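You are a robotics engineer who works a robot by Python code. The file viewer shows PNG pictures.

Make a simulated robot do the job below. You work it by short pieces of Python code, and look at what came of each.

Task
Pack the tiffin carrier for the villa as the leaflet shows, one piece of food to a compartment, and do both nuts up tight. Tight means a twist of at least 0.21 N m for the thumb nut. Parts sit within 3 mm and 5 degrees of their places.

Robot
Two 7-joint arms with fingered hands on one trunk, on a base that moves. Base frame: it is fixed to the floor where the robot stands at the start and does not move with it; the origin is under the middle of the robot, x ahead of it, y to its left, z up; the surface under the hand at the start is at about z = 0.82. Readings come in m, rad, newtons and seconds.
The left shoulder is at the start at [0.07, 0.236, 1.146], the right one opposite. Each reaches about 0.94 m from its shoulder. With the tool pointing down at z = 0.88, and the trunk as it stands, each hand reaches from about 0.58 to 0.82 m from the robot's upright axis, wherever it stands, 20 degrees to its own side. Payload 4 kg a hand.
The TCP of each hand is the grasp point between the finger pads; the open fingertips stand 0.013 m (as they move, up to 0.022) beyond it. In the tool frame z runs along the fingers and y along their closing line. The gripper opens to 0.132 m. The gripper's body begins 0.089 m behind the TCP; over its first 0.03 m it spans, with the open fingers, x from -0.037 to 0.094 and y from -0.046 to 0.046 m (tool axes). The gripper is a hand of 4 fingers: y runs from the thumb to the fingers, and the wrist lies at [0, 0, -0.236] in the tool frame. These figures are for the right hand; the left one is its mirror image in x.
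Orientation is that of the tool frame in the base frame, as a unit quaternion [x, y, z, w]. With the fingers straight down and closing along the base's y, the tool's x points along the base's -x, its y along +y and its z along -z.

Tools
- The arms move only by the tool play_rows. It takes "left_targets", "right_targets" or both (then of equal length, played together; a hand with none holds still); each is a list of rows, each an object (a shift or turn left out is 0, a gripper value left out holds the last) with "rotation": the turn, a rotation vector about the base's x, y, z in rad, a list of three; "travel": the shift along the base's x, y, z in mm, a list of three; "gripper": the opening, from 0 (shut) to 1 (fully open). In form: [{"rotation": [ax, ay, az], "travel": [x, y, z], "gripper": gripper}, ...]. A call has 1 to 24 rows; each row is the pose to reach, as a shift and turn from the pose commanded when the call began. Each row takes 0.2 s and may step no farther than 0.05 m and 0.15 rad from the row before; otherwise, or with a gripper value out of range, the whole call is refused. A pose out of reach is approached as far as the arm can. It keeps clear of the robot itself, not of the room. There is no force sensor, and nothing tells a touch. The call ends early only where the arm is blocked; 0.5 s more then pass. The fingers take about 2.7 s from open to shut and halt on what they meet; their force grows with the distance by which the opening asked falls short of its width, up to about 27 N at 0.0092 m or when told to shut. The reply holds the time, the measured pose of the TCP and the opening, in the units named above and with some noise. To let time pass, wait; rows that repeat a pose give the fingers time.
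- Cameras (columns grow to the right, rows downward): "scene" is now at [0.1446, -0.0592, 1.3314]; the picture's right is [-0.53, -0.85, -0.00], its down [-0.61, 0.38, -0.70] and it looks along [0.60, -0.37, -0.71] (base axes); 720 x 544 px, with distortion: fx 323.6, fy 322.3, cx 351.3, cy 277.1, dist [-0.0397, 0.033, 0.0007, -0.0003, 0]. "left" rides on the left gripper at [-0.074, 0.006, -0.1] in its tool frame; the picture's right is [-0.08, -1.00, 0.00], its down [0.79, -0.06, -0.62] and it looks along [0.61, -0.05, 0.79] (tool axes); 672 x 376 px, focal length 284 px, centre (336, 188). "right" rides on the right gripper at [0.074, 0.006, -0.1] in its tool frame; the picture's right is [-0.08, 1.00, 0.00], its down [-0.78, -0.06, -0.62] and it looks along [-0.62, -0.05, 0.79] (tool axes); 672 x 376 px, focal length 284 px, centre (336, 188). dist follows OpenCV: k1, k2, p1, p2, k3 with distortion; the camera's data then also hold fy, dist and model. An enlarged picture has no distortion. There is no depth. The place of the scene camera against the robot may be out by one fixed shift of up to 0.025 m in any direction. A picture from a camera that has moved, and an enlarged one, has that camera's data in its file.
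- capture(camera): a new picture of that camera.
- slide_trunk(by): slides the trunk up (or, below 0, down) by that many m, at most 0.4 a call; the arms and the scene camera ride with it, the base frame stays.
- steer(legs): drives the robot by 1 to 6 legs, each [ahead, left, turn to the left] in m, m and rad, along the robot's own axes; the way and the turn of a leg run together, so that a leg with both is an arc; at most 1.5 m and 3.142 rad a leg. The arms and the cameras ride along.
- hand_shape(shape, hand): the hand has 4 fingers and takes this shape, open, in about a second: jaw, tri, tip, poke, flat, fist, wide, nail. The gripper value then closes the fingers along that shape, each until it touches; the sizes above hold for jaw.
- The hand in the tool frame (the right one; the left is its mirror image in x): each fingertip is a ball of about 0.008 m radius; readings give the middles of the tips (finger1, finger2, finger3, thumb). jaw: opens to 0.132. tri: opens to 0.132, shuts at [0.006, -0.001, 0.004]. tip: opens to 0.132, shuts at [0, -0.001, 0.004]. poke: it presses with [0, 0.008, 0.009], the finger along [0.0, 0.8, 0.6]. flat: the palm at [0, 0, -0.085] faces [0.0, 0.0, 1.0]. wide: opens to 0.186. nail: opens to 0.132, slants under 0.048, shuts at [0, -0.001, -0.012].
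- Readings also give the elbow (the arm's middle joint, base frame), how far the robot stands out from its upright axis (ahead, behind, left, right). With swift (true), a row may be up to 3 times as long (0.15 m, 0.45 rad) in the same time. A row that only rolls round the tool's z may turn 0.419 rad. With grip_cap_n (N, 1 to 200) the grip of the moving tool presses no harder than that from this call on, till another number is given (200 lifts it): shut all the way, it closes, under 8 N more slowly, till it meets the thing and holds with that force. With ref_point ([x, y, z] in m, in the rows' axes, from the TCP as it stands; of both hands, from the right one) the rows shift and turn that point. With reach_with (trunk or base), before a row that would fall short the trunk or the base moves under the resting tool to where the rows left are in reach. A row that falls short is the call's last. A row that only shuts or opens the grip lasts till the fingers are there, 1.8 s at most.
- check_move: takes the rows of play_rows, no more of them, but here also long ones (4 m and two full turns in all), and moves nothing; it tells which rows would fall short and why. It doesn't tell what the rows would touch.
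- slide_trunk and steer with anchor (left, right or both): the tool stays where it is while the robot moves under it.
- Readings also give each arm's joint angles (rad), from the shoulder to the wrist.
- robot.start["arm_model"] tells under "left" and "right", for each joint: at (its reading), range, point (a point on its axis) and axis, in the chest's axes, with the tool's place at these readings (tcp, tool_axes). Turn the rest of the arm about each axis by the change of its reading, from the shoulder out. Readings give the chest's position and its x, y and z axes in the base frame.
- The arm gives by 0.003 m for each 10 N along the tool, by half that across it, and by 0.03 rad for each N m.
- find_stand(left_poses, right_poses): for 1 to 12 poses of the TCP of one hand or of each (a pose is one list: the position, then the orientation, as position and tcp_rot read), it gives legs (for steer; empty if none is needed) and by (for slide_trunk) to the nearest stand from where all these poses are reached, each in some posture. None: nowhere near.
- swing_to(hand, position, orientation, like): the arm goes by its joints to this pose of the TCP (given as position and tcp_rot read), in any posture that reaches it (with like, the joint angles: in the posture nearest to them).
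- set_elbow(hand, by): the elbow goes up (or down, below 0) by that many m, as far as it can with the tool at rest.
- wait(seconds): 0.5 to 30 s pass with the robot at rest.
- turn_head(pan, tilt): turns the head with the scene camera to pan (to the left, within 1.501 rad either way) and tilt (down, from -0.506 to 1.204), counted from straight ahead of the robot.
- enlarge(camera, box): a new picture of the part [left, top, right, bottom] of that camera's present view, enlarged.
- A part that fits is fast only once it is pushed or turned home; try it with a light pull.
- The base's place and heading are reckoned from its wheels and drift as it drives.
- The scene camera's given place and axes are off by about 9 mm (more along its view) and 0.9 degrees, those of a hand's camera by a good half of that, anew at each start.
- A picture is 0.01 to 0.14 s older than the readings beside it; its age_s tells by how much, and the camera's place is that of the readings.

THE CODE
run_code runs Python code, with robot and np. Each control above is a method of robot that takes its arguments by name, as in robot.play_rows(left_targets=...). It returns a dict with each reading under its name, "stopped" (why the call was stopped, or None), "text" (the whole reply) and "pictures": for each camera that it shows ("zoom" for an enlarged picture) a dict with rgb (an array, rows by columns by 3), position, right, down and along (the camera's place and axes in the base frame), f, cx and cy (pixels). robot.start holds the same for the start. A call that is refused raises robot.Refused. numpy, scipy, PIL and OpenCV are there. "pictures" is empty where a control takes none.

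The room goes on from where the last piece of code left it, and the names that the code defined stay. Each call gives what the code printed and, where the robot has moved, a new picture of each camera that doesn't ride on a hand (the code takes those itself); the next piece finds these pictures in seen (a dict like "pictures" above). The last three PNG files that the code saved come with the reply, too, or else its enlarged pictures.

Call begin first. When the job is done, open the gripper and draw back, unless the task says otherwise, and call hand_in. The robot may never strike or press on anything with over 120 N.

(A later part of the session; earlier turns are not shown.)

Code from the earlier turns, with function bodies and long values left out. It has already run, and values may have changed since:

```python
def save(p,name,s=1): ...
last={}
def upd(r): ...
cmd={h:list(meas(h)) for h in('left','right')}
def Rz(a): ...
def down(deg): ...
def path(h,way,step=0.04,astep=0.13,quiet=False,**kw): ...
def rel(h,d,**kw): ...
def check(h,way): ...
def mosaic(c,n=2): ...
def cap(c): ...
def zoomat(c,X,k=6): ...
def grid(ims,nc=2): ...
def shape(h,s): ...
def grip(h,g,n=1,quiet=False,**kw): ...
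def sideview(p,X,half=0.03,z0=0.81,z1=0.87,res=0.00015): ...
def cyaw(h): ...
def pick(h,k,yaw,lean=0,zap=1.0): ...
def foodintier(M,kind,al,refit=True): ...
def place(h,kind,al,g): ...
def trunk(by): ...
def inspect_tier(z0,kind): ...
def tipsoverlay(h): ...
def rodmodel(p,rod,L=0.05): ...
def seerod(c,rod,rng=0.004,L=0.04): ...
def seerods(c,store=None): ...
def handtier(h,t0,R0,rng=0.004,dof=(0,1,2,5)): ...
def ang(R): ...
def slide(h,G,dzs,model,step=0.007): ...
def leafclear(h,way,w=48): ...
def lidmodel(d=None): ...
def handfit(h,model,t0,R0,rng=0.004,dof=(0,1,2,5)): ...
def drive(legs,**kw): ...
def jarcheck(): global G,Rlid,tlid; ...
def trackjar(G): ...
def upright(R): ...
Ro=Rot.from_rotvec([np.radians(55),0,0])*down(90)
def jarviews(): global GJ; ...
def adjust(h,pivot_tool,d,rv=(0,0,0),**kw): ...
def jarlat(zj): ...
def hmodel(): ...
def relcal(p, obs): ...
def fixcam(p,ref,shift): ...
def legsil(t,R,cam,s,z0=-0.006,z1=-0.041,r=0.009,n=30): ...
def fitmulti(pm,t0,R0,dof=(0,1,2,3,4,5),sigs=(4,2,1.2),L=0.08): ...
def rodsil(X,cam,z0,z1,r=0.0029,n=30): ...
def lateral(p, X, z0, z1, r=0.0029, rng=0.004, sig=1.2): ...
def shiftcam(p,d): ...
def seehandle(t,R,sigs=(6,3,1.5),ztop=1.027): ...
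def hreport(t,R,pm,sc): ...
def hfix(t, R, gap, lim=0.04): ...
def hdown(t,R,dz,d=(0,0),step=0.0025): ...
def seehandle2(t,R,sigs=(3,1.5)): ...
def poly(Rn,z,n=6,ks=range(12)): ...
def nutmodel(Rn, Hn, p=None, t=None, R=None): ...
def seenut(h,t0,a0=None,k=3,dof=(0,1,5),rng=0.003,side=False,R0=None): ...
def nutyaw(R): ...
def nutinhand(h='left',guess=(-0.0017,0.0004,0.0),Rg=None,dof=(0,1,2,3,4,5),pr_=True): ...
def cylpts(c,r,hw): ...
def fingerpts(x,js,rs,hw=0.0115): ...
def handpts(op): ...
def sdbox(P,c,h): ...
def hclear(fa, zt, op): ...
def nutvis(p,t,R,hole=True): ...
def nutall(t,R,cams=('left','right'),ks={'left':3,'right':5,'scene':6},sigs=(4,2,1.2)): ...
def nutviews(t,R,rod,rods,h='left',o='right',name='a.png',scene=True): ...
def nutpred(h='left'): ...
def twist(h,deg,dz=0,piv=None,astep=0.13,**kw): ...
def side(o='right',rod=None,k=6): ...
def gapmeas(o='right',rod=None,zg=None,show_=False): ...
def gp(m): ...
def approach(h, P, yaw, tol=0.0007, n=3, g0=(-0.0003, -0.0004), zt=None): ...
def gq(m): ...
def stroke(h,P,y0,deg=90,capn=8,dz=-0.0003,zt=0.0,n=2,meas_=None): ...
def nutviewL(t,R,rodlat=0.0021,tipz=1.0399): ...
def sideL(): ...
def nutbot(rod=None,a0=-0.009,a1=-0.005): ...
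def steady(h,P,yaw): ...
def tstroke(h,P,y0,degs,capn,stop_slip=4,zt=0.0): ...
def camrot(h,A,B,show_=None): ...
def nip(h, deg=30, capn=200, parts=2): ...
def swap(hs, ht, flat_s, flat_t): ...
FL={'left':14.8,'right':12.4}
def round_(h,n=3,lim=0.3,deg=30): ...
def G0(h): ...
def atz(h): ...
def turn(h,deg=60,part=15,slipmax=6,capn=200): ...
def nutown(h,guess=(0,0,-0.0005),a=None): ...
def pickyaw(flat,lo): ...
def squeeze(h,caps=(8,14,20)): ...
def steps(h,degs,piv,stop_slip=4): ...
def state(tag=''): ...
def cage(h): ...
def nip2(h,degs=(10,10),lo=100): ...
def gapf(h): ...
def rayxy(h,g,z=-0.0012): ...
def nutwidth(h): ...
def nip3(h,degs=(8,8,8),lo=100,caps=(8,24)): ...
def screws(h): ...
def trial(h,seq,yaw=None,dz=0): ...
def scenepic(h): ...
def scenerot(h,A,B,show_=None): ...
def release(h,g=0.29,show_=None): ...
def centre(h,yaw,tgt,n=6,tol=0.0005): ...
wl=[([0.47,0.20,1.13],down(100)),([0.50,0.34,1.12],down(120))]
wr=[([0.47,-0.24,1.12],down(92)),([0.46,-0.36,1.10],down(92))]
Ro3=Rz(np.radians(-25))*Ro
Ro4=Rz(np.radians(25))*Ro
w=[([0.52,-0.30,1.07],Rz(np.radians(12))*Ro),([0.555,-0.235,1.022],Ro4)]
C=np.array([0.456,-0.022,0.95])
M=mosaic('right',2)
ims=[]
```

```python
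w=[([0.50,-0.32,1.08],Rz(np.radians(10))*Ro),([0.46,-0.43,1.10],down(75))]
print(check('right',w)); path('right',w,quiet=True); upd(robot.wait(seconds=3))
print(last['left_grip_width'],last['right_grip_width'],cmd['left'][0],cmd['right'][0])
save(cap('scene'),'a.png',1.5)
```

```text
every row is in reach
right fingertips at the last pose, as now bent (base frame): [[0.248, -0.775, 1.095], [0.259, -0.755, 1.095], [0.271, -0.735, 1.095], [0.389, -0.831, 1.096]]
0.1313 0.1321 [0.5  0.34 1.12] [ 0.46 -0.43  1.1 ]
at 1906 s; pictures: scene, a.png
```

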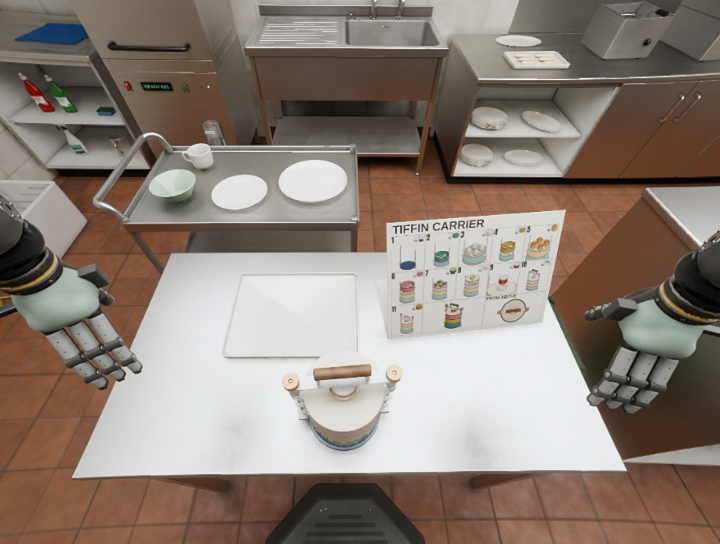

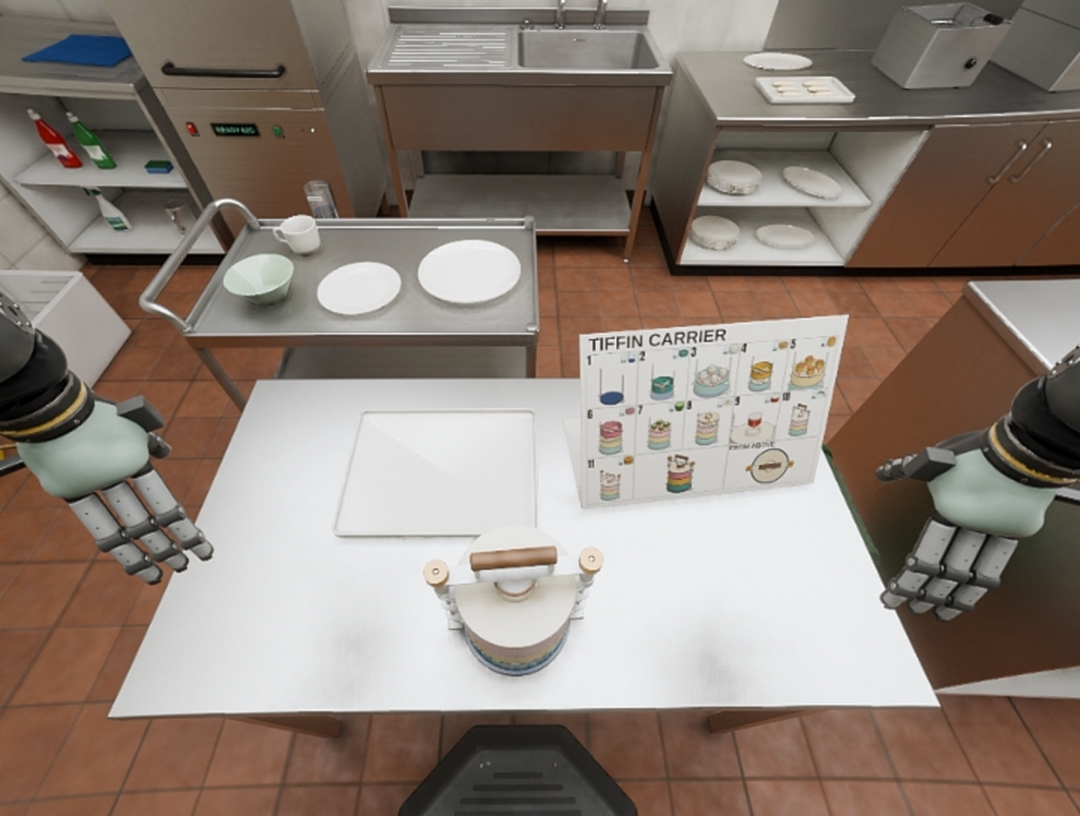

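Request:
hand_in()

```text
Handed in.
```

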